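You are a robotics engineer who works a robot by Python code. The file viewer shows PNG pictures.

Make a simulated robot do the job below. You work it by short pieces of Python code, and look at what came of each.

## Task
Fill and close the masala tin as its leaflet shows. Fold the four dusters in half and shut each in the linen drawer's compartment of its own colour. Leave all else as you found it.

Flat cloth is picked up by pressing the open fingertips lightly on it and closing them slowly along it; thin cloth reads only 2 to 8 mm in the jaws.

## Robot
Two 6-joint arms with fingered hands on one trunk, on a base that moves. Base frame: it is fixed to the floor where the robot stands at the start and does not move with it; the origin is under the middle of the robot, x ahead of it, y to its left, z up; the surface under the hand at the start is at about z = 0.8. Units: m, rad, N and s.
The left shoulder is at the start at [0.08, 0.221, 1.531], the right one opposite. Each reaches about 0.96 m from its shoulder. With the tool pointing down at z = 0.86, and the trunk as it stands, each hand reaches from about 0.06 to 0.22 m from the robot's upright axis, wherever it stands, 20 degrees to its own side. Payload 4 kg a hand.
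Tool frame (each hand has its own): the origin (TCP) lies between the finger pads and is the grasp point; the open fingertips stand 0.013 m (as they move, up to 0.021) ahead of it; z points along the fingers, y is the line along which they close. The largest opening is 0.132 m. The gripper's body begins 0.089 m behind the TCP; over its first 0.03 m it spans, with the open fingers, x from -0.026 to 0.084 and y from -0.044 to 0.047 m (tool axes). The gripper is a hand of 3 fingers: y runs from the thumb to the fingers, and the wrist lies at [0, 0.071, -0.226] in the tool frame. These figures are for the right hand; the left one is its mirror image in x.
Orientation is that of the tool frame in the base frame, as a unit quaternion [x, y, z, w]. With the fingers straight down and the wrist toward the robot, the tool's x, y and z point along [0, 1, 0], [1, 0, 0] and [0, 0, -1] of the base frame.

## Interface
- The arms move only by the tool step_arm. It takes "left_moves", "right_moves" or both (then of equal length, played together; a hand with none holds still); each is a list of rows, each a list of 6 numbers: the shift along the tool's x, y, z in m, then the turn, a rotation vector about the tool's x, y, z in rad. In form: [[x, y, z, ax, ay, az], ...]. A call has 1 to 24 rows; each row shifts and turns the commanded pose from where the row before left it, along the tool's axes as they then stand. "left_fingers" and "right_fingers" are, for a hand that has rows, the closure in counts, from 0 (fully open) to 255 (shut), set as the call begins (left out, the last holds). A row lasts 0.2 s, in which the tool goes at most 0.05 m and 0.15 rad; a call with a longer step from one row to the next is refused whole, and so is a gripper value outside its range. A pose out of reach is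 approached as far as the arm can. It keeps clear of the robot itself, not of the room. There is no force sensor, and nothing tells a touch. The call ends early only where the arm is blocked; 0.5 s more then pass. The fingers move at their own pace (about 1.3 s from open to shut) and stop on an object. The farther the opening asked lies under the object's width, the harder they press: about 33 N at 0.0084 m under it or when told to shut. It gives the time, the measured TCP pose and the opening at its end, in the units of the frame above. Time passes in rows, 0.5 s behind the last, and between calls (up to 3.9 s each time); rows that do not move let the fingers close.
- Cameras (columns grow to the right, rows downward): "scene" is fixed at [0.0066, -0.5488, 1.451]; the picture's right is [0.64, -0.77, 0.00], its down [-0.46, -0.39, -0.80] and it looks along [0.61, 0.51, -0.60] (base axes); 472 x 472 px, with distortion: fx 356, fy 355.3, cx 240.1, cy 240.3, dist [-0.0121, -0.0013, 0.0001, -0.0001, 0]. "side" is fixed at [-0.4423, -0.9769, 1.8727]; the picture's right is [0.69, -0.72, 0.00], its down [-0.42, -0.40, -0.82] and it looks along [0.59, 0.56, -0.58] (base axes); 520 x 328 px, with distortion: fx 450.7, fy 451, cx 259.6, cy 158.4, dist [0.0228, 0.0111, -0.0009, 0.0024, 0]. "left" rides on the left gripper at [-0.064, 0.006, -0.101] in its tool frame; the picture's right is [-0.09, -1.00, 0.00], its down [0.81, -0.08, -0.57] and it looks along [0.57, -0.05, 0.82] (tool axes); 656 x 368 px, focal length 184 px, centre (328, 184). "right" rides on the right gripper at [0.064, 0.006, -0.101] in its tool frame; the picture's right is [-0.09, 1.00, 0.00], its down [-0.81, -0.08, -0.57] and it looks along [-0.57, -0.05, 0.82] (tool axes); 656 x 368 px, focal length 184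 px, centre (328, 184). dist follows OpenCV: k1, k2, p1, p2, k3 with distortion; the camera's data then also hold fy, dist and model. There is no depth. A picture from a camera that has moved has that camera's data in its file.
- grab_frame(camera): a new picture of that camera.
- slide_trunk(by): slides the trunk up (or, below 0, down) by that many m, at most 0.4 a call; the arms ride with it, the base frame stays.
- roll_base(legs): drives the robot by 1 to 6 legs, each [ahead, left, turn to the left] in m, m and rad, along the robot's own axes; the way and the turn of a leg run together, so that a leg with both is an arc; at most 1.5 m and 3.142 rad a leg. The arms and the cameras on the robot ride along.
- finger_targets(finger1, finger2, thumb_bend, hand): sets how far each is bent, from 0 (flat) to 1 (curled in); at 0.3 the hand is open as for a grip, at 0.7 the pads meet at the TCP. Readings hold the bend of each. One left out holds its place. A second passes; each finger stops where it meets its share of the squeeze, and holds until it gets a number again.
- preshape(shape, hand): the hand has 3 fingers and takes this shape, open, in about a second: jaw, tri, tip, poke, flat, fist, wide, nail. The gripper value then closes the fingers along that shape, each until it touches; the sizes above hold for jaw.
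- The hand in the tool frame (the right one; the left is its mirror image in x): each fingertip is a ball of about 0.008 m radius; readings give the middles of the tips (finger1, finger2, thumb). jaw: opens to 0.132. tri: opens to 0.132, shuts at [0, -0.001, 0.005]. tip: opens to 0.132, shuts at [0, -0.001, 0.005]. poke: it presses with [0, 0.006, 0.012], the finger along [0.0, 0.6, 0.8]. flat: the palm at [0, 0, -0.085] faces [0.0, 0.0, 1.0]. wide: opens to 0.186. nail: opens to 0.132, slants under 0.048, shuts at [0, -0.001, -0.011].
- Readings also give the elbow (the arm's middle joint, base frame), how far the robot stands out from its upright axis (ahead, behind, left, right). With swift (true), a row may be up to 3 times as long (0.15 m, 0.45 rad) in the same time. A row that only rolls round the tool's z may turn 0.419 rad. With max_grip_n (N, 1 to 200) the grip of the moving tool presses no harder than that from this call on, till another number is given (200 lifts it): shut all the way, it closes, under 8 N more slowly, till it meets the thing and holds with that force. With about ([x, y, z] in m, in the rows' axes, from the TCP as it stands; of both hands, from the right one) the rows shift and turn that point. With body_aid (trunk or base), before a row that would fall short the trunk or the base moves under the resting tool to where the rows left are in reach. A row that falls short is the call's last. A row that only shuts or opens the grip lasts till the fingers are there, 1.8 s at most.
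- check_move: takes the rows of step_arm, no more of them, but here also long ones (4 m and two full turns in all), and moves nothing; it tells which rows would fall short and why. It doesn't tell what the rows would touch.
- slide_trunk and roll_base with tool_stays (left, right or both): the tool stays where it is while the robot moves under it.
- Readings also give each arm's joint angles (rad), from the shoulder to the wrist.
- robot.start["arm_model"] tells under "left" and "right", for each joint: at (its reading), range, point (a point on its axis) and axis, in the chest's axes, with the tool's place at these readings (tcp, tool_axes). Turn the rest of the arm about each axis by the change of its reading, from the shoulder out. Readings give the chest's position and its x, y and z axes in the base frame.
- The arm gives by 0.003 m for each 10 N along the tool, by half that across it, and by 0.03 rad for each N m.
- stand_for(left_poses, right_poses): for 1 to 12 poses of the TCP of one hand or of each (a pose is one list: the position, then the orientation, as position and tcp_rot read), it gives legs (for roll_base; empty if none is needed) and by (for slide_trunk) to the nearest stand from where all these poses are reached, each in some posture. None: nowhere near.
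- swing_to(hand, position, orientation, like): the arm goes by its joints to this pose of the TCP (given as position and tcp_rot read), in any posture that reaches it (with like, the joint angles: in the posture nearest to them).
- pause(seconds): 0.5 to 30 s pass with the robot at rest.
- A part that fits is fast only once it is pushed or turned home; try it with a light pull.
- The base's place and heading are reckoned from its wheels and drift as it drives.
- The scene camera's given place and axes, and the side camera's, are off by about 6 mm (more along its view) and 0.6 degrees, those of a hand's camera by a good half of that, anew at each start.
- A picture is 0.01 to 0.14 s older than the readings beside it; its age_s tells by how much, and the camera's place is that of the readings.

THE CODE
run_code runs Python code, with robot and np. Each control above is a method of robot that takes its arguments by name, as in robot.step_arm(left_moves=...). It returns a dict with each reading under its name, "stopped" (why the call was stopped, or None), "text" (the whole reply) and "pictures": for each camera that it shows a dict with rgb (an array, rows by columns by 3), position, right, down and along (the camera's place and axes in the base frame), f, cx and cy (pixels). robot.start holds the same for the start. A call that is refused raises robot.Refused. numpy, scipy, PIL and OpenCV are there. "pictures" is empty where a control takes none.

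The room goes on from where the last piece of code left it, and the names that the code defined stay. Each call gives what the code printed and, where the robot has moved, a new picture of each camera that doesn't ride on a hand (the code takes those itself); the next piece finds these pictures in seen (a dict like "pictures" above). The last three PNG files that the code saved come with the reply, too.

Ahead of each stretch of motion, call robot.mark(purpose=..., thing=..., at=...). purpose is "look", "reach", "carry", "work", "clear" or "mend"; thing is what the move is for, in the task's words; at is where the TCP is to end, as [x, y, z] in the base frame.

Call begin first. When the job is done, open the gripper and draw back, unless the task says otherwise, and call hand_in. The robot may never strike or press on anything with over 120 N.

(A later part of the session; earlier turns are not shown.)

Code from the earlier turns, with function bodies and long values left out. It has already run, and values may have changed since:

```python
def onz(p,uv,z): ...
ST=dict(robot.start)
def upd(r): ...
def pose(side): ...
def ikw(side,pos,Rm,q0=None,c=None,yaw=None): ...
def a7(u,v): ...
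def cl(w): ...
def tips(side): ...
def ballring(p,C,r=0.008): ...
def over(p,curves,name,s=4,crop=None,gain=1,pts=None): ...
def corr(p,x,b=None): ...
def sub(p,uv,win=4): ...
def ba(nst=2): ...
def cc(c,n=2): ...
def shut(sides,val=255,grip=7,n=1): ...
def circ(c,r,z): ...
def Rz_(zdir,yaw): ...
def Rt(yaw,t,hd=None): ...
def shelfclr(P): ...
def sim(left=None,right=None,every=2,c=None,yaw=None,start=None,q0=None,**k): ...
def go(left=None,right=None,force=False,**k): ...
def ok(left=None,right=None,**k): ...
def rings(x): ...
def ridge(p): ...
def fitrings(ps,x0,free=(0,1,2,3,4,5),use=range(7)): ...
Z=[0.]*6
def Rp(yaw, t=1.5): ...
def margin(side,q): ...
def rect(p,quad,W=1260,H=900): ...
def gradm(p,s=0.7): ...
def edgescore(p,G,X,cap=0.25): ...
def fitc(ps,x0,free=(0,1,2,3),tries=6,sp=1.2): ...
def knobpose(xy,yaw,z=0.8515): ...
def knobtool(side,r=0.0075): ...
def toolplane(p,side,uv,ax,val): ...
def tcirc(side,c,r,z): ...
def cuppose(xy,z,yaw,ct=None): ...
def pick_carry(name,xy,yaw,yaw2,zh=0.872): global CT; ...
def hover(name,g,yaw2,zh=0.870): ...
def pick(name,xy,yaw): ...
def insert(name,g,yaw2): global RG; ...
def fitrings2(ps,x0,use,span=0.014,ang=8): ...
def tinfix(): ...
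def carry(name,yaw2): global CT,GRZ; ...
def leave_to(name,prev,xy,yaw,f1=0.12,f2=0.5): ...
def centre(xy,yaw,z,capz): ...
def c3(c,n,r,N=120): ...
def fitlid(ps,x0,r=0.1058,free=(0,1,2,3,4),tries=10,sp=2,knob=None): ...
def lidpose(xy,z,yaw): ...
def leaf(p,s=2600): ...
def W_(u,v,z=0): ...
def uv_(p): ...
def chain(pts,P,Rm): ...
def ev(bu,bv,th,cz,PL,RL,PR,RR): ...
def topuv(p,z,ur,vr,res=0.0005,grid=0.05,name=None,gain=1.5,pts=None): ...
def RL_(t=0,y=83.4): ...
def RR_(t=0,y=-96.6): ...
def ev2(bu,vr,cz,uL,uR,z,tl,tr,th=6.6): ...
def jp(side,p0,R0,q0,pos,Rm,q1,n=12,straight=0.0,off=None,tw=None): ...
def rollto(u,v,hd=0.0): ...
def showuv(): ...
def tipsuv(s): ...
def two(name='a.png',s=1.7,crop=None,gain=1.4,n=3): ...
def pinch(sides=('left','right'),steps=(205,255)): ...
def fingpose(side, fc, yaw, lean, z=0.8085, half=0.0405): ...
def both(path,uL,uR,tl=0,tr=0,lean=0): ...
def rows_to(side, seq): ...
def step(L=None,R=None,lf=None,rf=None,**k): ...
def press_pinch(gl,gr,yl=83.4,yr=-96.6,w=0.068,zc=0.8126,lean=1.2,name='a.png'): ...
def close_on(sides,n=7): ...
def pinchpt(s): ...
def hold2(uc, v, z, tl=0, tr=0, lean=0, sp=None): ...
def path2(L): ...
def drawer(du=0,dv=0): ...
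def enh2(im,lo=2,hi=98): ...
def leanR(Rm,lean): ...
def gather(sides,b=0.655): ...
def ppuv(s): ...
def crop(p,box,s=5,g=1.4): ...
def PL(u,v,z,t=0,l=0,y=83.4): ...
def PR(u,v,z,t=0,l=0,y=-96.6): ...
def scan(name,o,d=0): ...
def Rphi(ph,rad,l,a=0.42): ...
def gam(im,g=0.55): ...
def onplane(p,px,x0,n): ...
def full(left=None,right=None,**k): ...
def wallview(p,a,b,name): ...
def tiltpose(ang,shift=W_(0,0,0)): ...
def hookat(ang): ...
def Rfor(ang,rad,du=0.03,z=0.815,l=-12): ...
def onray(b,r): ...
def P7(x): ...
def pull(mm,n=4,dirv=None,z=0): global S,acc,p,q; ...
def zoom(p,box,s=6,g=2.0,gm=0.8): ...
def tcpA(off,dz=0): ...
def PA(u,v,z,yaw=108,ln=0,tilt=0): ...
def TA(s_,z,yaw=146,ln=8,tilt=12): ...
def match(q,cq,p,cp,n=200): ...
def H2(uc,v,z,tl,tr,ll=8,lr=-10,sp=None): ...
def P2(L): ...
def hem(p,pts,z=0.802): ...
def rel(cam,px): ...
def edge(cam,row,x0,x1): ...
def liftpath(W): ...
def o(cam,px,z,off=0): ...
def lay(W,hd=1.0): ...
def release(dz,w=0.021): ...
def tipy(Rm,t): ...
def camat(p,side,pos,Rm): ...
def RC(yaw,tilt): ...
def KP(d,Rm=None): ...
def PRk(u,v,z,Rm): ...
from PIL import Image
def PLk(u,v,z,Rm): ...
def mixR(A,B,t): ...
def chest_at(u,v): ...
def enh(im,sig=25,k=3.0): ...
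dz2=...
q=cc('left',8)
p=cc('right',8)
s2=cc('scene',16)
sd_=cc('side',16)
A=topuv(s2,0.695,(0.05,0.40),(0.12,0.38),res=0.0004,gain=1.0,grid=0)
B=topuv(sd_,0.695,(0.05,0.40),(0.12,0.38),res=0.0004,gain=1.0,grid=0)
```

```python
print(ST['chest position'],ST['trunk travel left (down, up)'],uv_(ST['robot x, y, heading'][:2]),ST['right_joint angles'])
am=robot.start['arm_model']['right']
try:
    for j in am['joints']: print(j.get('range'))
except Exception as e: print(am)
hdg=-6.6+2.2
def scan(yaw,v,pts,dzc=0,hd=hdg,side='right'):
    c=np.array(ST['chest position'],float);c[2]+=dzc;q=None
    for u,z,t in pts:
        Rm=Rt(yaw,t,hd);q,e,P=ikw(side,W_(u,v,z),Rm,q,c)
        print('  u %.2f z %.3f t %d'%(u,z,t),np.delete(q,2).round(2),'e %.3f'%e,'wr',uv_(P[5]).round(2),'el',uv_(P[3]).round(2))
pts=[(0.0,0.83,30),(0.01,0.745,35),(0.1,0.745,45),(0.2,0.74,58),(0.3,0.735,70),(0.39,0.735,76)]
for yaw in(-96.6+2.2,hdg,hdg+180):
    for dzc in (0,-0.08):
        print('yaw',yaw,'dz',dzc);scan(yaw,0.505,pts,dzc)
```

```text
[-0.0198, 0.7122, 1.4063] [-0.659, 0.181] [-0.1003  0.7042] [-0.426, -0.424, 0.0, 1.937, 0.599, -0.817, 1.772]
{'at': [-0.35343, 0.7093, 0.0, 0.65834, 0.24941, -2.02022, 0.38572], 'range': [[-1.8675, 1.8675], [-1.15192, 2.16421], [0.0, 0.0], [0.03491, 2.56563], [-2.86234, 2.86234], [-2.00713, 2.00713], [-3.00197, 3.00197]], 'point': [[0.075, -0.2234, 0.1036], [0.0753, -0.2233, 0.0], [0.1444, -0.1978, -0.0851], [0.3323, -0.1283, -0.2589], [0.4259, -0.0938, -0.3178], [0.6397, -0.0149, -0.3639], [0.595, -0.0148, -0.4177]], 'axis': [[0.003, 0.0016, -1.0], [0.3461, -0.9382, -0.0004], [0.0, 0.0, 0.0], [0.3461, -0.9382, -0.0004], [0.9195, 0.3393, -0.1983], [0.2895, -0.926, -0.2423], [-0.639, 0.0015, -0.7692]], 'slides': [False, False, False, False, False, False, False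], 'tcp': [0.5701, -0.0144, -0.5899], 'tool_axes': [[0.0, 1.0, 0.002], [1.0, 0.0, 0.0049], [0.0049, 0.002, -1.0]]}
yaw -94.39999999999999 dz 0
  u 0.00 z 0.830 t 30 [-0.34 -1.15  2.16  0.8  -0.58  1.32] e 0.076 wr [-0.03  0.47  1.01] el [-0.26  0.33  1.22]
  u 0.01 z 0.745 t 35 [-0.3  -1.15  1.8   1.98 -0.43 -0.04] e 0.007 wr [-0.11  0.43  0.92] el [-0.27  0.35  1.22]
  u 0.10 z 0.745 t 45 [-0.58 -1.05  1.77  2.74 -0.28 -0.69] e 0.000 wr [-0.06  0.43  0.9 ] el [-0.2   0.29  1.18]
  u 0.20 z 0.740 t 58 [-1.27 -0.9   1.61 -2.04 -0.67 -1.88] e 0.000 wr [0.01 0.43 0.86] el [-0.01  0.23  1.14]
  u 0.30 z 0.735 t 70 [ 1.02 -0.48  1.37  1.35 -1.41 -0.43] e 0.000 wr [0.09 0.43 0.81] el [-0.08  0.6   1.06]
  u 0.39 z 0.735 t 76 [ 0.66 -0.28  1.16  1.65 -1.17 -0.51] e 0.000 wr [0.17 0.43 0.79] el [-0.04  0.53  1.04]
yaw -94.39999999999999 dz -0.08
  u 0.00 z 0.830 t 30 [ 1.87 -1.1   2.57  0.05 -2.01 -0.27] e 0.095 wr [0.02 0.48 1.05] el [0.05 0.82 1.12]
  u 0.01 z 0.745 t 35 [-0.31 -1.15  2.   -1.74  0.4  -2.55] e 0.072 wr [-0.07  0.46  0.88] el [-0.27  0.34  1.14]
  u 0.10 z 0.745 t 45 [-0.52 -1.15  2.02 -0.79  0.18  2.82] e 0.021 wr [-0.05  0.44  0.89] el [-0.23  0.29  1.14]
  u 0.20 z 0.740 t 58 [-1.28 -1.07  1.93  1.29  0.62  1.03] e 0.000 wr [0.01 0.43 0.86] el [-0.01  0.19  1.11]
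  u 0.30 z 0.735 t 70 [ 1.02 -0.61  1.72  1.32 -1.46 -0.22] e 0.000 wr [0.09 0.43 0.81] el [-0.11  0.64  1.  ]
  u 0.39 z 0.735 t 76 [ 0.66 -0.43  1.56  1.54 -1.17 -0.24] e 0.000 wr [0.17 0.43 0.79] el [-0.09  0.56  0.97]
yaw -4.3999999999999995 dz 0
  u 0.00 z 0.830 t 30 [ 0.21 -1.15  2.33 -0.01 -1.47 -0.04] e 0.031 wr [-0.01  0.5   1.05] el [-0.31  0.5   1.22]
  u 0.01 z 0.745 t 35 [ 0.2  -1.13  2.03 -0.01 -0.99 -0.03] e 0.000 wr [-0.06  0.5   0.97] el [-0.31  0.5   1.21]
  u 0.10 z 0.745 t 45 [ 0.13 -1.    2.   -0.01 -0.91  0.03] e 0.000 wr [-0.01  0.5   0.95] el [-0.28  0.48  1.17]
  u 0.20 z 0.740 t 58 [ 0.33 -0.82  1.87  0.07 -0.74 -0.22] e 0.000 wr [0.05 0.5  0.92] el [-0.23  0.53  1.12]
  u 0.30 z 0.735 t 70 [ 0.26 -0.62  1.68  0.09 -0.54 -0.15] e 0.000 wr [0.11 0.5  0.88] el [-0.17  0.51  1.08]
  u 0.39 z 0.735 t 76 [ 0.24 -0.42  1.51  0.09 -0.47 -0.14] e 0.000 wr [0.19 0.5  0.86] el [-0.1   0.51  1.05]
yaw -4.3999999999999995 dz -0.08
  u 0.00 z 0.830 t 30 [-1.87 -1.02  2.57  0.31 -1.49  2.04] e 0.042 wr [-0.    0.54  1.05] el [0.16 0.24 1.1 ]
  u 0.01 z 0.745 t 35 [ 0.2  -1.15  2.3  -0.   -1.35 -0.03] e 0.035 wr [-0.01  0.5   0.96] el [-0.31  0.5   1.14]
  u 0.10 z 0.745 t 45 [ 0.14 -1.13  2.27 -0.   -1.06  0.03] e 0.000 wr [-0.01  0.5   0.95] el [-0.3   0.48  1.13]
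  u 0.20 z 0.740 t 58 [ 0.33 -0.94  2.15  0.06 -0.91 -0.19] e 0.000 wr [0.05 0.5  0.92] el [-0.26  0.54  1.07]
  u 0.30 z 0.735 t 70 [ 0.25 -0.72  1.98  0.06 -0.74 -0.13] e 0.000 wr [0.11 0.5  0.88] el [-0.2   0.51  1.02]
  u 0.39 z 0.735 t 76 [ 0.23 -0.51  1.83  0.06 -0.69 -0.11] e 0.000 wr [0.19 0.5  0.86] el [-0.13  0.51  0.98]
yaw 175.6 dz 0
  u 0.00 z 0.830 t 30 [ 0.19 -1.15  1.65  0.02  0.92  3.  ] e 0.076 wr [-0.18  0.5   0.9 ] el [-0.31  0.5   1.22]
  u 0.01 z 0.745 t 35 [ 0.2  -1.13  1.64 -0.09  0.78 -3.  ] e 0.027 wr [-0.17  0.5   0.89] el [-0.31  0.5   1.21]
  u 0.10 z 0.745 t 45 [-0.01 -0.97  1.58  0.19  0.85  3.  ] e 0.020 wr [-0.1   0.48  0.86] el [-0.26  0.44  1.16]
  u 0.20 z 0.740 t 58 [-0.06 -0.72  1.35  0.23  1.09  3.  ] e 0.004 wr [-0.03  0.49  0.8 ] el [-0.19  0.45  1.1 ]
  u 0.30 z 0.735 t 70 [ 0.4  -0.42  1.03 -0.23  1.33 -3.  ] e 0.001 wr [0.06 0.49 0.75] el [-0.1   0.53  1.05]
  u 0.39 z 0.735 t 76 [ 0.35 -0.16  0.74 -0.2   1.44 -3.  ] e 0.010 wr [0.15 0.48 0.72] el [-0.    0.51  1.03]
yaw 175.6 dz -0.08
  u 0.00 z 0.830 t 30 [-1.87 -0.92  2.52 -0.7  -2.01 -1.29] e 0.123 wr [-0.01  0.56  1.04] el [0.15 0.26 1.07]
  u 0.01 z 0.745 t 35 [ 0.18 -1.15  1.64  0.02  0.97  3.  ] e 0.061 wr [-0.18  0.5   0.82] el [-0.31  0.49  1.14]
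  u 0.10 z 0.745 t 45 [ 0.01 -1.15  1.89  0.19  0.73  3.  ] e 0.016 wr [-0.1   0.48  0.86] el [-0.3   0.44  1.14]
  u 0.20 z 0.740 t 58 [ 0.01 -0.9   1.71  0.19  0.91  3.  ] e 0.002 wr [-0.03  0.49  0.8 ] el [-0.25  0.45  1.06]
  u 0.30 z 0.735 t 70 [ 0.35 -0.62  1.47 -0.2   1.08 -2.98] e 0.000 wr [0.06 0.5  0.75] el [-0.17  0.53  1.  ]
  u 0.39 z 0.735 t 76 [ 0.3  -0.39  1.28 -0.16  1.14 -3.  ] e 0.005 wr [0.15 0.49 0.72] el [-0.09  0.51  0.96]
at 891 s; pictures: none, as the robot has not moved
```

```python
RHh=lambda t: Rt(hdg,t,hdg)
L1=[(W_(0.112,0.745,0.835),leanR(RL_(0,85.6),-1)),(W_(0.135,0.82,0.875),RL_(5,75)),(W_(0.16,0.87,0.89),RL_(10,60))]
R1=[(W_(0.28,0.705,0.835),leanR(RR_(23,-94.4),-4)),(W_(0.24,0.60,0.865),Rt(-55,26,hdg)),(W_(0.175,0.51,0.865),RHh(30))]
sim(L1,R1,v=0.04,w=0.14,every=3);print(ok(L1,R1,v=0.04,w=0.14))
TB=(-0.265,0.704)
sh=W_(*TB)-W_(*uv_(ST['robot x, y, heading'][:2])[:2]);sh[2]=0
R2=[(W_(-0.025,0.507,0.81),RHh(52)),(W_(-0.042,0.505,0.745),RHh(75)),(W_(-0.04,0.505,0.722),RHh(84)),(W_(0.008,0.505,0.719),RHh(84)),(W_(0.2,0.512,0.719),RHh(84)),(W_(0.365,0.519,0.719),RHh(84))]
sim(None,R2,start={'right':(R1[-1][0]+sh,R1[-1][1])},c=chest_at(*TB),q0={'right':[0.1,-0.8,0,2.2,0,-1.3,0]},v=0.04,every=2)
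```

```text
l 0 [0.192 0.714 0.794] q [-0.9  -0.4   2.02  0.49 -1.21  2.22] e 0.000 wr [0.2  0.77 1.02] el [-0.04  1.02  1.05] shelf 0.595
l 3 [0.203 0.742 0.843] q [-0.73 -0.46  2.18  0.58 -1.36  2.08] e 0.000 wr [0.21 0.81 1.07] el [-0.07  1.02  1.05] shelf 0.570
l 6 [0.22  0.781 0.865] q [-0.53 -0.48  2.26  0.65 -1.55  1.84] e 0.000 wr [0.22 0.85 1.09] el [-0.09  1.    1.06] shelf 0.554
l 9 [0.236 0.81  0.879] q [-0.37 -0.47  2.29  0.69 -1.71  1.63] e 0.000 wr [0.23 0.88 1.1 ] el [-0.09  0.97  1.06] shelf 0.540
l 12 [0.249 0.831 0.885] q [-0.27 -0.44  2.3   0.69 -1.84  1.46] e 0.000 wr [0.25 0.9  1.11] el [-0.09  0.96  1.05] shelf 0.528
l 15 [0.259 0.846 0.89 ] q [-0.2  -0.42  2.3   0.69 -1.94  1.34] e 0.000 wr [0.25 0.91 1.12] el [-0.08  0.95  1.05] shelf 0.520
r 0 [0.367 0.69  0.792] q [-0.43 -0.41  1.93  0.59 -0.82  1.78] e 0.000 wr [0.27 0.61 0.99] el [-0.02  0.44  1.05] shelf 0.533
r 3 [0.349 0.648 0.841] q [-0.31 -0.49  2.14  0.57 -1.11  1.65] e 0.000 wr [0.26 0.58 1.05] el [-0.06  0.44  1.06] shelf 0.506
r 6 [0.32  0.593 0.857] q [-0.12 -0.55  2.26  0.56 -1.49  1.23] e 0.000 wr [0.25 0.53 1.08] el [-0.08  0.46  1.07] shelf 0.498
r 9 [0.29  0.549 0.865] q [ 0.   -0.62  2.33  0.42 -1.74  0.81] e 0.000 wr [0.23 0.51 1.09] el [-0.11  0.48  1.08] shelf 0.505
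r 12 [0.257 0.513 0.865] q [ 0.08 -0.7   2.38  0.2  -1.84  0.37] e 0.000 wr [0.21 0.5  1.1 ] el [-0.14  0.49  1.09] shelf 0.527
r 15 [0.232 0.487 0.865] q [ 0.15 -0.78  2.41  0.   -1.8   0.02] e 0.000 wr [0.18 0.49 1.1 ] el [-0.16  0.51  1.11] shelf 0.549
arm-arm [0.12 0.13 0.13 0.14 0.15 0.17 0.2  0.22 0.24 0.26 0.28 0.3  0.32 0.34 0.36 0.36]
every row is in reach
r 0 [0.069 0.505 0.865] q [ 0.15 -0.78  2.41  0.   -1.8   0.02] e 0.000 wr [0.02 0.51 1.1 ] el [-0.33  0.53  1.11] shelf 0.705
r 2 [0.052 0.506 0.838] q [ 0.15 -0.95  2.33 -0.   -1.38  0.02] e 0.000 wr [-0.04  0.51  1.06] el [-0.37  0.53  1.16] shelf 0.773
r 4 [0.031 0.507 0.801] q [ 0.16 -1.05  2.11 -0.01 -0.8   0.01] e 0.000 wr [-0.11  0.52  0.99] el [-0.39  0.54  1.19] shelf 0.782
r 6 [0.02  0.506 0.759] q [ 0.15 -1.    1.79 -0.04 -0.27  0.05] e 0.000 wr [-0.17  0.52  0.9 ] el [-0.38  0.53  1.17] shelf 0.782
r 8 [0.022 0.506 0.722] q [ 0.15 -0.84  1.39  0.07  0.22 -0.05] e 0.000 wr [-0.19  0.52  0.82] el [-0.34  0.53  1.13] shelf 0.782
r 10 [0.1   0.498 0.719] q [ 0.04 -0.72  1.42  0.95  0.11 -0.86] e 0.000 wr [-0.12  0.51  0.81] el [-0.31  0.5   1.1 ] shelf 0.782
r 12 [0.179 0.492 0.719] q [ 0.24 -0.59  1.41  0.7  -0.08 -0.76] e 0.000 wr [-0.04  0.51  0.81] el [-0.26  0.54  1.07] shelf 0.782
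r 14 [0.257 0.486 0.719] q [ 0.2  -0.43  1.35  0.13 -0.16 -0.15] e 0.000 wr [0.04 0.5  0.81] el [-0.21  0.53  1.05] shelf 0.782
r 16 [0.336 0.48  0.719] q [ 0.18 -0.25  1.23  0.05 -0.22 -0.06] e 0.000 wr [0.12 0.5  0.81] el [-0.14  0.52  1.03] shelf 0.734
r 18 [0.407 0.475 0.719] q [ 0.18 -0.07  1.07  0.03 -0.23 -0.04] e 0.000 wr [0.19 0.49 0.81] el [-0.08  0.51  1.03] shelf 0.690
r 19 [0.422 0.474 0.719] q [ 0.18 -0.03  1.02  0.03 -0.23 -0.04] e 0.000 wr [0.21 0.49 0.81] el [-0.06  0.51  1.03] shelf 0.681
at 891 s; pictures: scene, side
```

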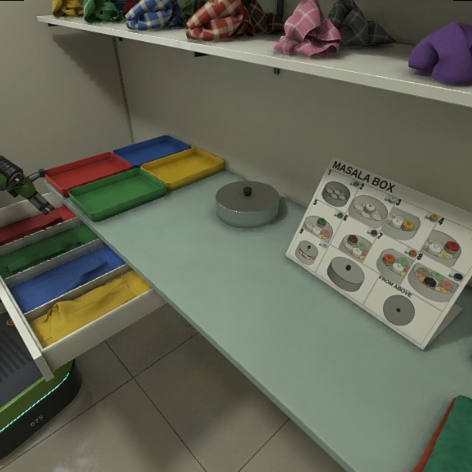

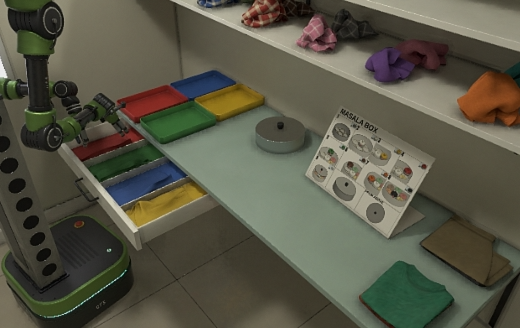

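```python
L1=[(W_(0.111,0.738,0.83),leanR(RL_(0,85.6),-2)),(W_(0.118,0.765,0.868),RL_(0,83)),(W_(0.125,0.79,0.885),RL_(0,80))]
robot.mark(purpose='reach',thing='linen drawer',at=list(map(float,W_(0.008,0.505,0.719))))
go(L1,R1,rf=cl(0.04),v=0.04,w=0.14)
p=cc('right',10);q=cc('left',6)
Image.fromarray(over(p,[],None,2.0,None,1.1)).save('a.png')
B=topuv(p,0.697,(0.03,0.40),(0.12,0.56),res=0.0005,gain=1.0,grid=0.05)
C=topuv(p,0.697,(0.03,0.40),(0.12,0.56),res=0.0005,gain=1.0,grid=0)
Image.fromarray(np.hstack([B,np.dstack([enh(C,20,4)]*3)])).save('b.png')
```

```text
left 15 rows; at [0.2154 0.7696 0.8855] err mm [ 0.4 -0.8  0.5] deg 0.4 w 0.0208
right 15 rows; at [0.2337 0.4865 0.8651] err mm [ 1.2 -0.   0.1] deg 0.3 w 0.0411
at 895 s; pictures: scene, side, a.png, b.png
```

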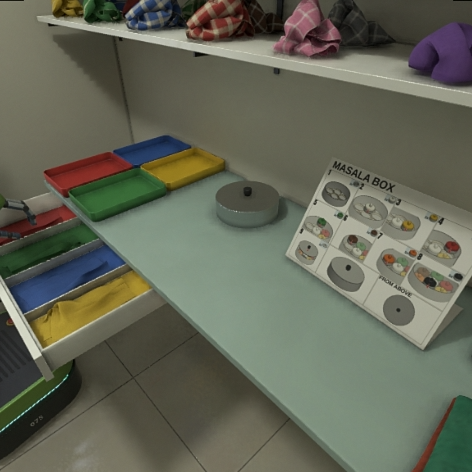

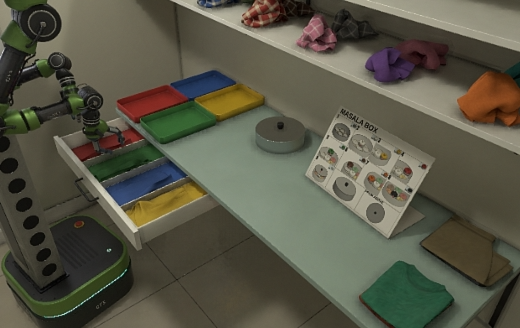

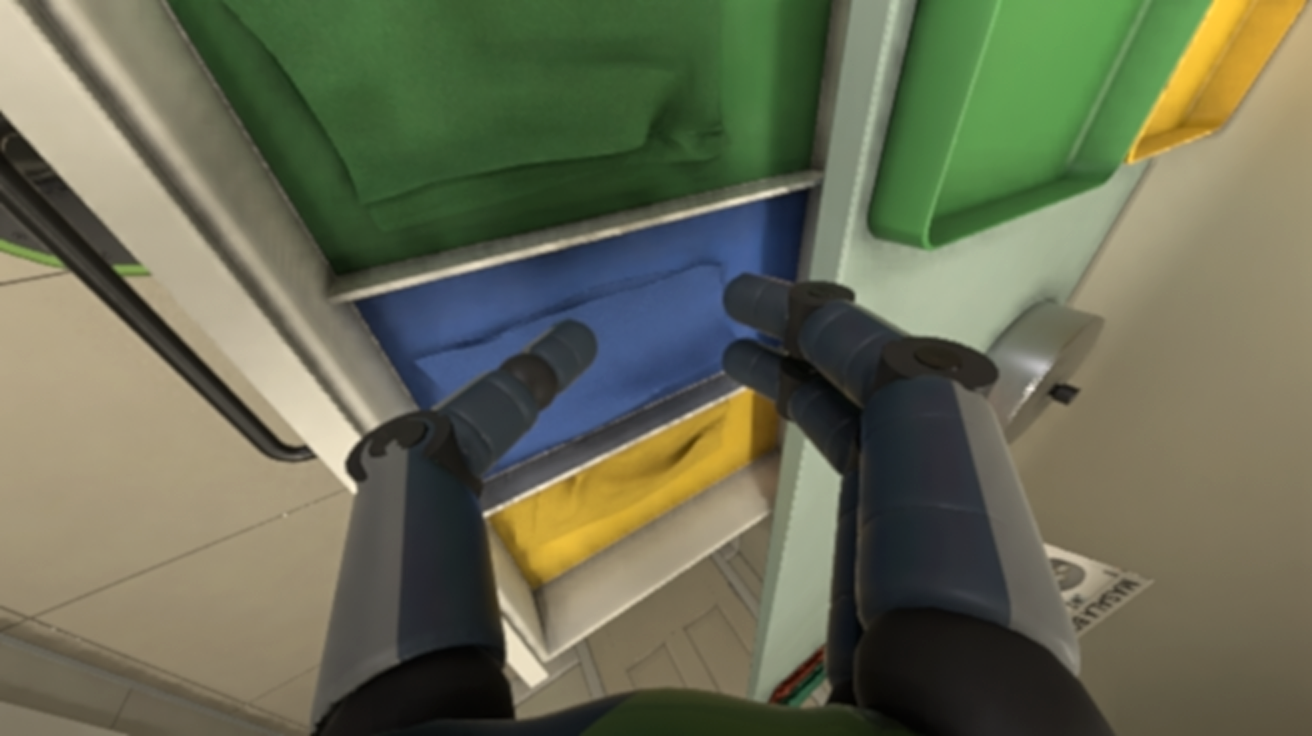

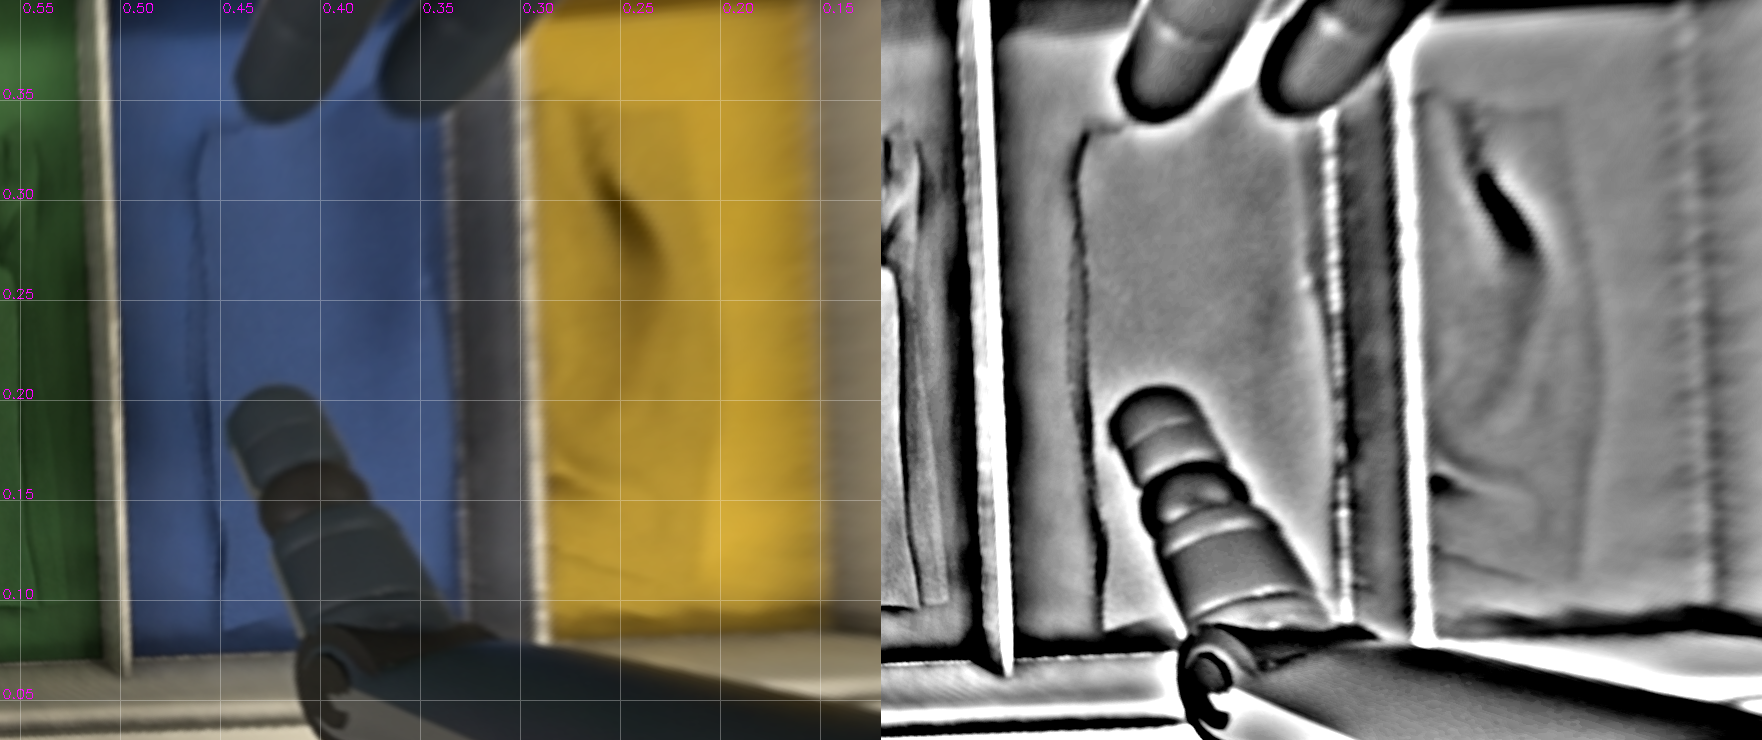

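```python
for px in [(5,90),(70,158),(135,224)]:
    print('handle',uv_(onz(p,px,0.719)).round(4))
hv0=[uv_(onz(p,px,0.719)) for px in [(5,90),(70,158),(135,224)]]
p_before=p
rollto(-0.265,0.704,hd=ST['robot x, y, heading'][2])
p=cc('right',6);q=cc('left',6)
Image.fromarray(np.vstack([over(q,[],None,1.7,None,1.2),over(p,[],None,1.7,None,1.2)])).save('a.png')
B=topuv(p,0.719,(-0.06,0.14),(0.36,0.66),res=0.0004,gain=1.2,grid=0.02)
C=topuv(p,0.767,(-0.06,0.14),(0.36,0.66),res=0.0004,gain=1.2,grid=0.02)
Image.fromarray(np.hstack([B,C])).save('b.png')
print(uv_(pose('right')[0]),uv_(p['position']))
```

```text
handle [0.0054 0.5639 0.719 ]
handle [0.006  0.5123 0.719 ]
handle [0.0082 0.432  0.719 ]
base uv [-0.2683  0.7051] 0.083 None t 897.0
[0.0093 0.509  0.8651] [-0.0414  0.5674  0.9524]
at 897 s; pictures: scene, side, a.png, b.png
```

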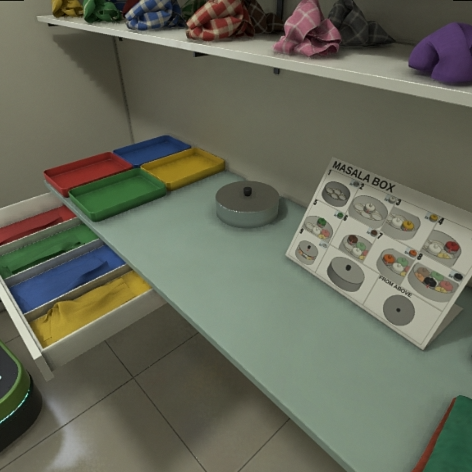

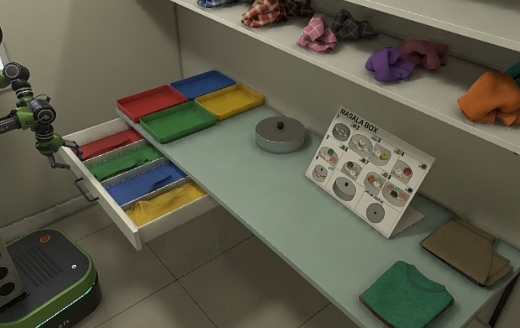

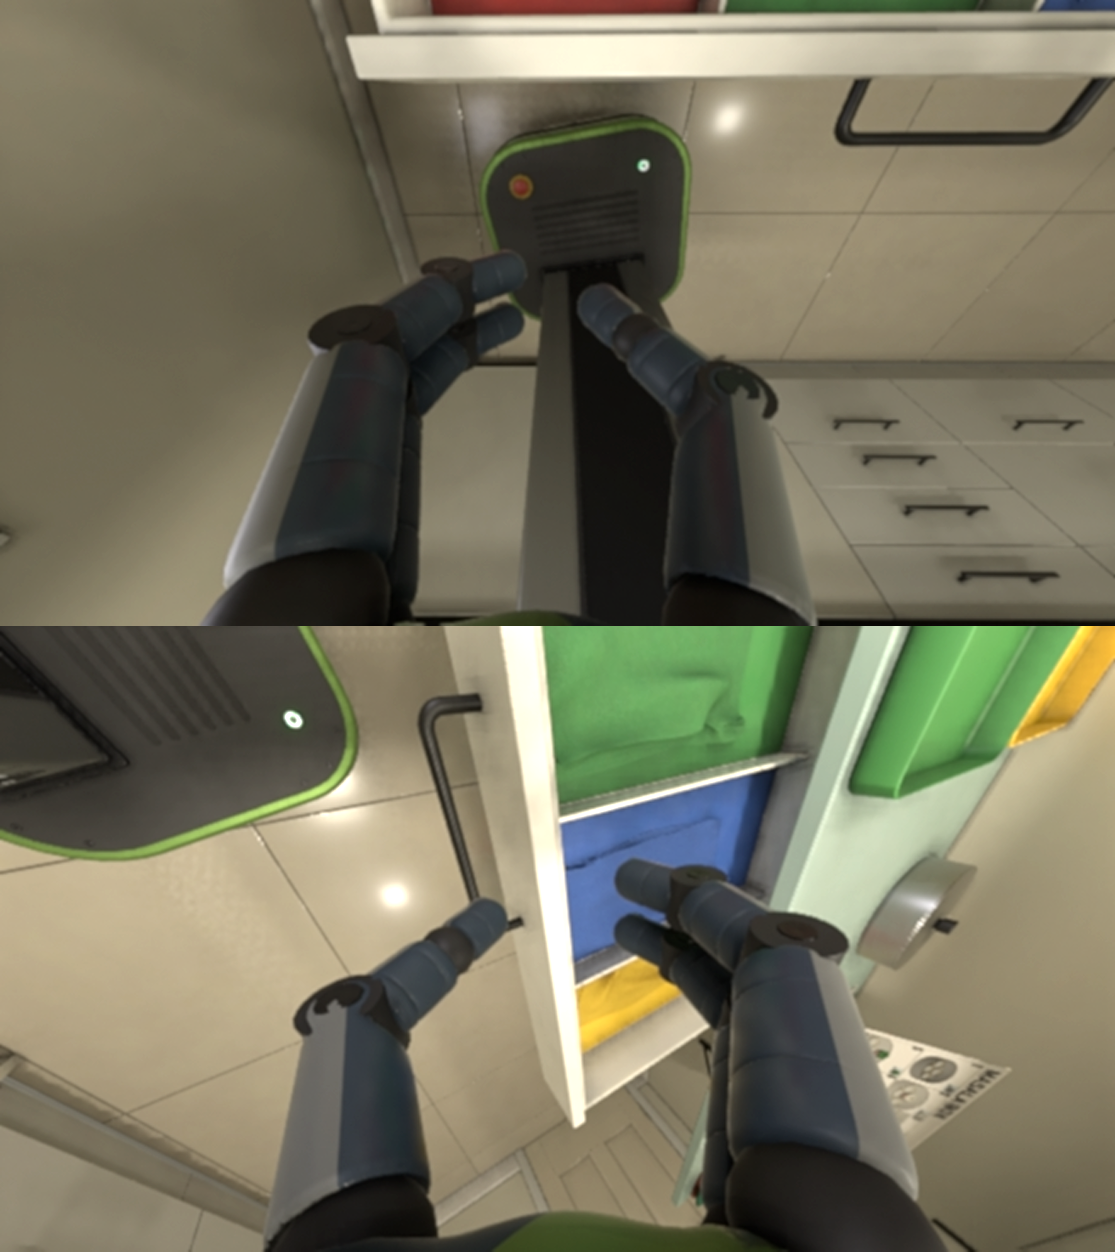

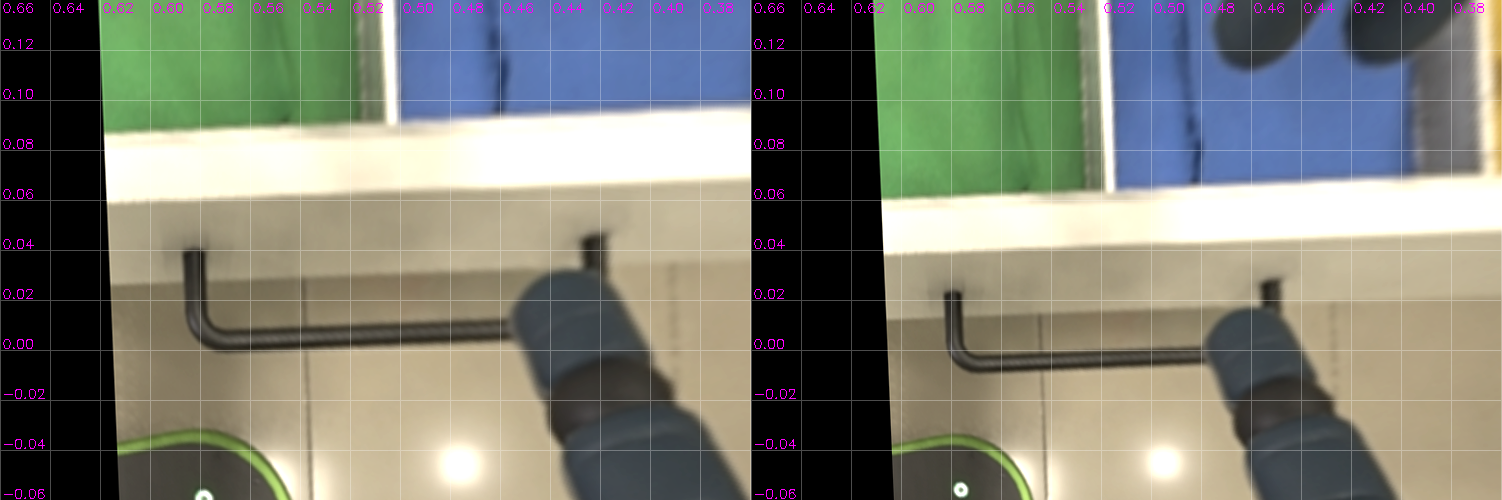

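```python
hdg=-6.6+2.1
e_=np.array([np.cos(np.radians(2.1)),np.sin(np.radians(2.1))])
def HB(d,t,back=0.005,dzb=0.0):
    Rm=Rt(hdg,t,hdg);b=np.array([0.0063,0.502])+e_*d
    return (W_(b[0],b[1],0.719+dzb)-Rm[:,2]*back,Rm)
RA=[(W_(-0.02,0.504,0.80),Rt(hdg,45,hdg)),HB(0,58,0.042),HB(0,60)]
sim(None,RA,v=0.025,every=3)
PUSH=[HB(0.06,63),HB(0.14,70),HB(0.22,78),HB(0.29,85),HB(0.337,86)]
sim(None,PUSH,start={'right':RA[-1]},q0={'right':[0.15,-0.9,0,1.9,0,-0.5,0]},v=0.025,every=3)
robot.mark(purpose='reach',thing='linen drawer',at=list(map(float,RA[-1][0])))
go(None,RA,v=0.022)
p=cc('right',4);q=cc('left',4)
print(tipsuv('right').round(4))
Image.fromarray(np.vstack([over(q,[],None,1.7,None,1.2),over(p,[],None,1.7,None,1.2)])).save('a.png')
```

```text
r 0 [0.068 0.505 0.865] q [ 0.16 -0.77  2.41  0.   -1.81  0.01] e 0.000 wr [0.02 0.51 1.1 ] el [-0.33  0.54  1.11] shelf 0.707
r 3 [0.045 0.503 0.816] q [ 0.22 -0.93  2.26  0.   -1.31 -0.06] e 0.000 wr [-0.05  0.51  1.03] el [-0.37  0.56  1.15] shelf 0.787
r 6 [0.03  0.501 0.752] q [-0.12 -0.96  1.95 -0.11 -0.73  0.35] e 0.000 wr [-0.12  0.51  0.94] el [-0.37  0.46  1.16] shelf 0.787
r 9 [0.06  0.498 0.721] q [-0.66 -0.86  1.79 -0.39 -0.72  1.09] e 0.000 wr [-0.1   0.51  0.9 ] el [-0.28  0.34  1.13] shelf 0.787
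r 0 [0.06  0.498 0.721] q [-0.66 -0.86  1.79 -0.39 -0.72  1.09] e 0.000 wr [-0.1   0.51  0.9 ] el [-0.28  0.34  1.13] shelf 0.787
r 3 [0.12  0.494 0.721] q [ 0.31 -0.74  1.74  0.1  -0.61 -0.22] e 0.000 wr [-0.05  0.51  0.89] el [-0.31  0.57  1.1 ] shelf 0.787
r 6 [0.194 0.488 0.721] q [ 0.23 -0.58  1.63  0.06 -0.53 -0.11] e 0.000 wr [0.01 0.5  0.87] el [-0.27  0.54  1.07] shelf 0.787
r 9 [0.267 0.482 0.72 ] q [ 0.21 -0.42  1.45  0.06 -0.4  -0.09] e 0.000 wr [0.06 0.5  0.84] el [-0.21  0.53  1.05] shelf 0.767
r 12 [0.341 0.476 0.719] q [ 0.19 -0.23  1.22  0.09 -0.22 -0.12] e 0.000 wr [0.12 0.49 0.81] el [-0.14  0.52  1.03] shelf 0.730
r 15 [0.395 0.472 0.719] q [ 0.19 -0.08  1.06  0.1  -0.18 -0.12] e 0.000 wr [0.18 0.49 0.81] el [-0.09  0.52  1.03] shelf 0.700
Traceback (most recent call last):
  File "code350", line 11, in <module>
    go(None,RA,v=0.022)
    ~~^^^^^^^^^^^^^^^^^
  File "code29", line 9, in go
    if 'every row is in reach' not in t and not force: raise RuntimeError(t)
                                                       ^^^^^^^^^^^^^^^^^^^^^
RuntimeError: right hand would fall short: row 1, 2, 3, 4, 5, 6, 7 (row 1: the arm would meet the robot's body; short by 0.009 m and 0.035 rad; another posture of the arm reaches the last pose; with body_aid the robot looks for a place from which the rows are in reach)
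right fingertips at the last pose, as now bent (base frame): [[0.078, 0.509, 0.743], [0.076, 0.485, 0.743], [0.047, 0.499, 0.694]]
at 897 s; pictures: scene, side
```

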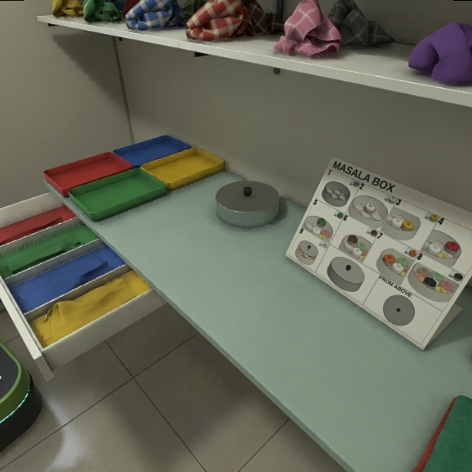

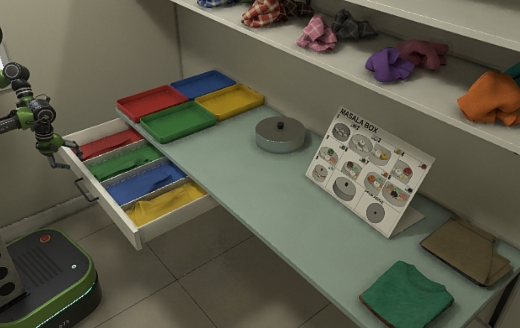

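```python
def HB(d,t,back=0.005,dzb=0.0,dv=0.035):
    Rm=Rt(hdg,t,hdg);b=np.array([0.0063,0.502])+e_*d+np.array([-e_[1],e_[0]])*dv
    return (W_(b[0],b[1],0.719+dzb)-Rm[:,2]*back,Rm)
for t0 in (40,45):
    RA=[(W_(-0.005,0.53,0.82),Rt(hdg,33,hdg)),HB(0,t0-1,0.045),HB(0,t0)]
    PUSH=[HB(0.06,t0+6),HB(0.14,62),HB(0.22,75),HB(0.29,85),HB(0.337,86),HB(0.36,86)]
    print(t0,ok(None,RA,v=0.025));print(ok(None,RA+PUSH,n=24))
    sim(None,RA+PUSH,v=0.04,every=2)
```

```text
40 every row is in reach
every row is in reach
r 0 [0.068 0.505 0.865] q [ 0.16 -0.77  2.41  0.   -1.81  0.01] e 0.000 wr [0.02 0.51 1.1 ] el [-0.33  0.54  1.11] shelf 0.707
r 2 [0.055 0.528 0.816] q [-0.1  -0.83  2.27  0.03 -1.56  0.26] e 0.000 wr [-0.01  0.53  1.04] el [-0.34  0.47  1.12] shelf 0.750
r 4 [0.046 0.534 0.744] q [-0.36 -0.82  2.03  0.01 -1.22  0.52] e 0.000 wr [-0.04  0.54  0.96] el [-0.32  0.41  1.12] shelf 0.787
r 6 [0.113 0.529 0.723] q [-0.13 -0.68  1.89 -0.03 -1.13  0.3 ] e 0.000 wr [0.   0.54 0.93] el [-0.3   0.47  1.09] shelf 0.783
r 8 [0.184 0.524 0.722] q [-0.07 -0.58  1.74 -0.1  -0.85  0.28] e 0.000 wr [0.03 0.54 0.9 ] el [-0.27  0.49  1.07] shelf 0.776
r 10 [0.259 0.518 0.721] q [-0.01 -0.44  1.53 -0.17 -0.56  0.29] e 0.000 wr [0.07 0.53 0.86] el [-0.22  0.5   1.05] shelf 0.763
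r 12 [0.336 0.512 0.72 ] q [ 0.03 -0.24  1.25 -0.33 -0.28  0.41] e 0.000 wr [0.12 0.53 0.82] el [-0.15  0.51  1.03] shelf 0.734
r 14 [0.405 0.506 0.719] q [ 0.06 -0.06  1.03 -0.4  -0.19  0.46] e 0.000 wr [0.19 0.52 0.81] el [-0.08  0.52  1.03] shelf 0.697
r 15 [0.421 0.505 0.719] q [ 0.07 -0.01  0.98 -0.39 -0.19  0.45] e 0.000 wr [0.2  0.52 0.81] el [-0.06  0.52  1.03] shelf 0.688
45 every row is in reach
every row is in reach
r 0 [0.068 0.505 0.865] q [ 0.16 -0.77  2.41  0.   -1.81  0.01] e 0.000 wr [0.02 0.51 1.1 ] el [-0.33  0.54  1.11] shelf 0.707
r 2 [0.055 0.527 0.816] q [-0.11 -0.83  2.27  0.03 -1.56  0.27] e 0.000 wr [-0.01  0.53  1.04] el [-0.34  0.47  1.12] shelf 0.751
r 4 [0.041 0.535 0.745] q [-0.67 -0.86  2.01 -0.06 -1.11  0.85] e 0.000 wr [-0.07  0.54  0.96] el [-0.28  0.34  1.13] shelf 0.787
r 6 [0.108 0.53  0.722] q [-0.2  -0.72  1.86 -0.07 -1.    0.4 ] e 0.000 wr [-0.02  0.54  0.92] el [-0.3   0.46  1.1 ] shelf 0.787
r 8 [0.184 0.524 0.722] q [-0.07 -0.59  1.73 -0.11 -0.82  0.3 ] e 0.000 wr [0.03 0.54 0.9 ] el [-0.27  0.49  1.07] shelf 0.781
r 10 [0.26  0.518 0.721] q [-0.01 -0.44  1.53 -0.17 -0.56  0.29] e 0.000 wr [0.07 0.53 0.86] el [-0.22  0.51  1.05] shelf 0.763
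r 12 [0.337 0.512 0.72 ] q [ 0.03 -0.24  1.25 -0.33 -0.28  0.42] e 0.000 wr [0.12 0.53 0.82] el [-0.15  0.51  1.03] shelf 0.733
r 14 [0.405 0.506 0.719] q [ 0.06 -0.06  1.03 -0.4  -0.19  0.46] e 0.000 wr [0.19 0.52 0.81] el [-0.08  0.52  1.03] shelf 0.697
r 15 [0.421 0.505 0.719] q [ 0.07 -0.01  0.98 -0.39 -0.19  0.45] e 0.000 wr [0.2  0.52 0.81] el [-0.06  0.52  1.03] shelf 0.688
at 897 s; pictures: scene, side
```

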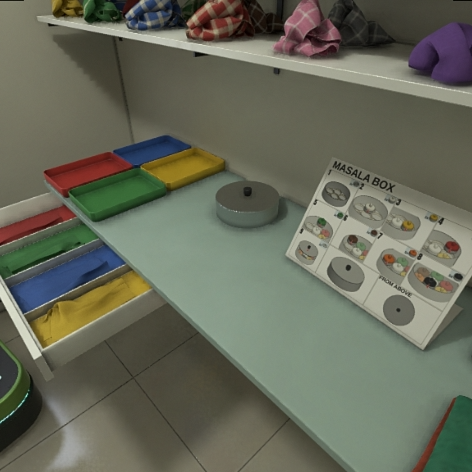

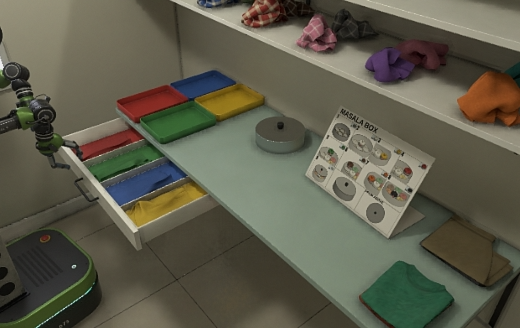

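```python
RA=[(W_(-0.008,0.53,0.82),Rt(hdg,33,hdg)),HB(0,41,0.045),HB(0,42)]
robot.mark(purpose='reach',thing='linen drawer',at=list(map(float,RA[-1][0])))
go(None,RA,rf=cl(0.026),v=0.022)
p=cc('right',4);q=cc('left',4)
print(tipsuv('right').round(4))
Image.fromarray(np.vstack([over(q,[],None,1.7,None,1.2),over(p,[],None,1.7,None,1.2)])).save('a.png')
```

```text
right 9 rows; at [0.0619 0.5321 0.7221] err mm [-1.5 -1.  -0.6] deg 0.5 w 0.0256
[[ 0.0195  0.5486  0.7316]
 [ 0.0201  0.5244  0.7312]
 [-0.0145  0.5357  0.7048]]
at 899 s; pictures: scene, side, a.png
```

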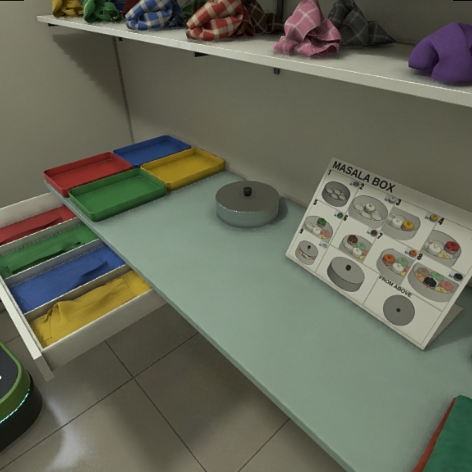

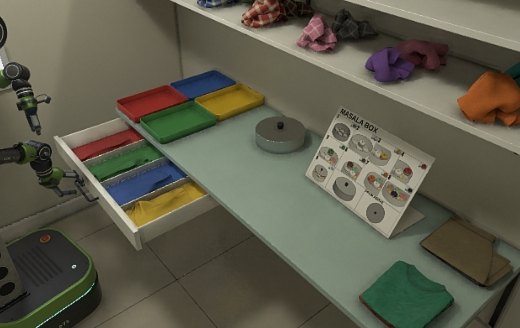

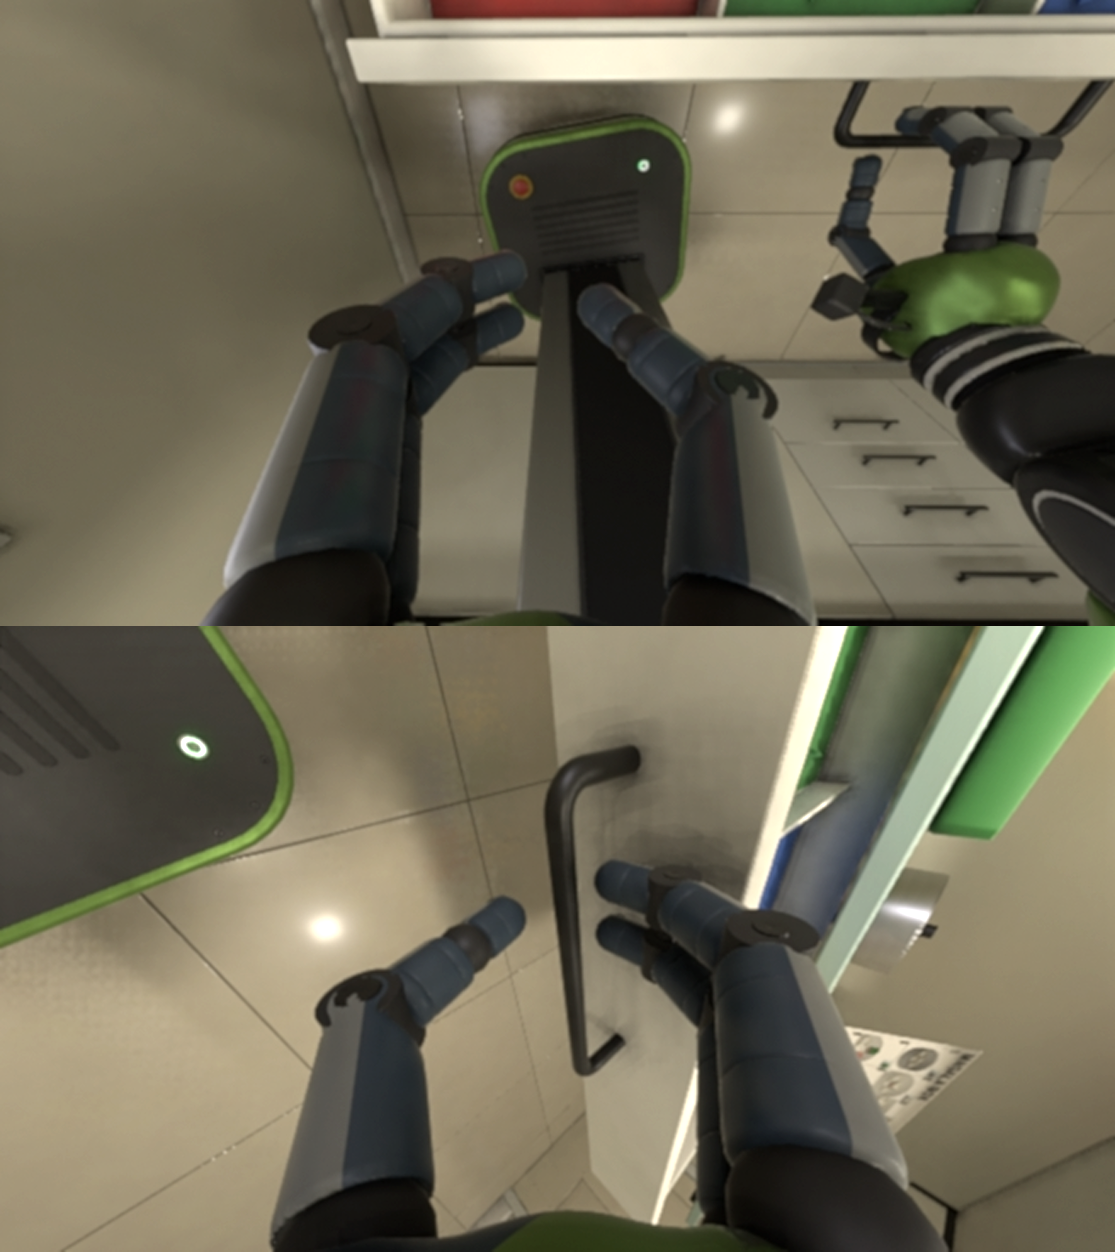

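```python
upd(robot.step_arm(right_moves=[Z]*2,right_fingers=255,max_grip_n=20));print(ST['right_width'],tipsuv('right').round(4))
PUSH=[HB(0.06,48),HB(0.14,62),HB(0.22,75),HB(0.29,85),HB(0.325,86)]
robot.mark(purpose='work',thing='linen drawer',at=list(map(float,HB(0.352,86)[0])))
if 0.003<ST['right_width']<0.014:
    go(None,PUSH,v=0.02)
print(ST['right_width'],tipsuv('right').round(4))
p=cc('right',4);q=cc('left',4)
Image.fromarray(over(p,[],None,2.0,None,1.3)).save('a.png')
s2=cc('scene',4);Image.fromarray(zoom(s2,(0,160,200,340),5,1.5)).save('b.png')
```

```text
0.0069 [[ 0.0133  0.548   0.7263]
 [ 0.0143  0.5245  0.7274]
 [-0.0037  0.5354  0.7143]]
right 18 rows; at [0.3868 0.5096 0.7217] err mm [1.1 1.9 2.4] deg 0.3 w 0.0004
0.0004 [[0.329  0.5626 0.7286]
 [0.3308 0.5385 0.7281]
 [0.3275 0.5512 0.716 ]]
at 906 s; pictures: scene, side, a.png, b.png
```

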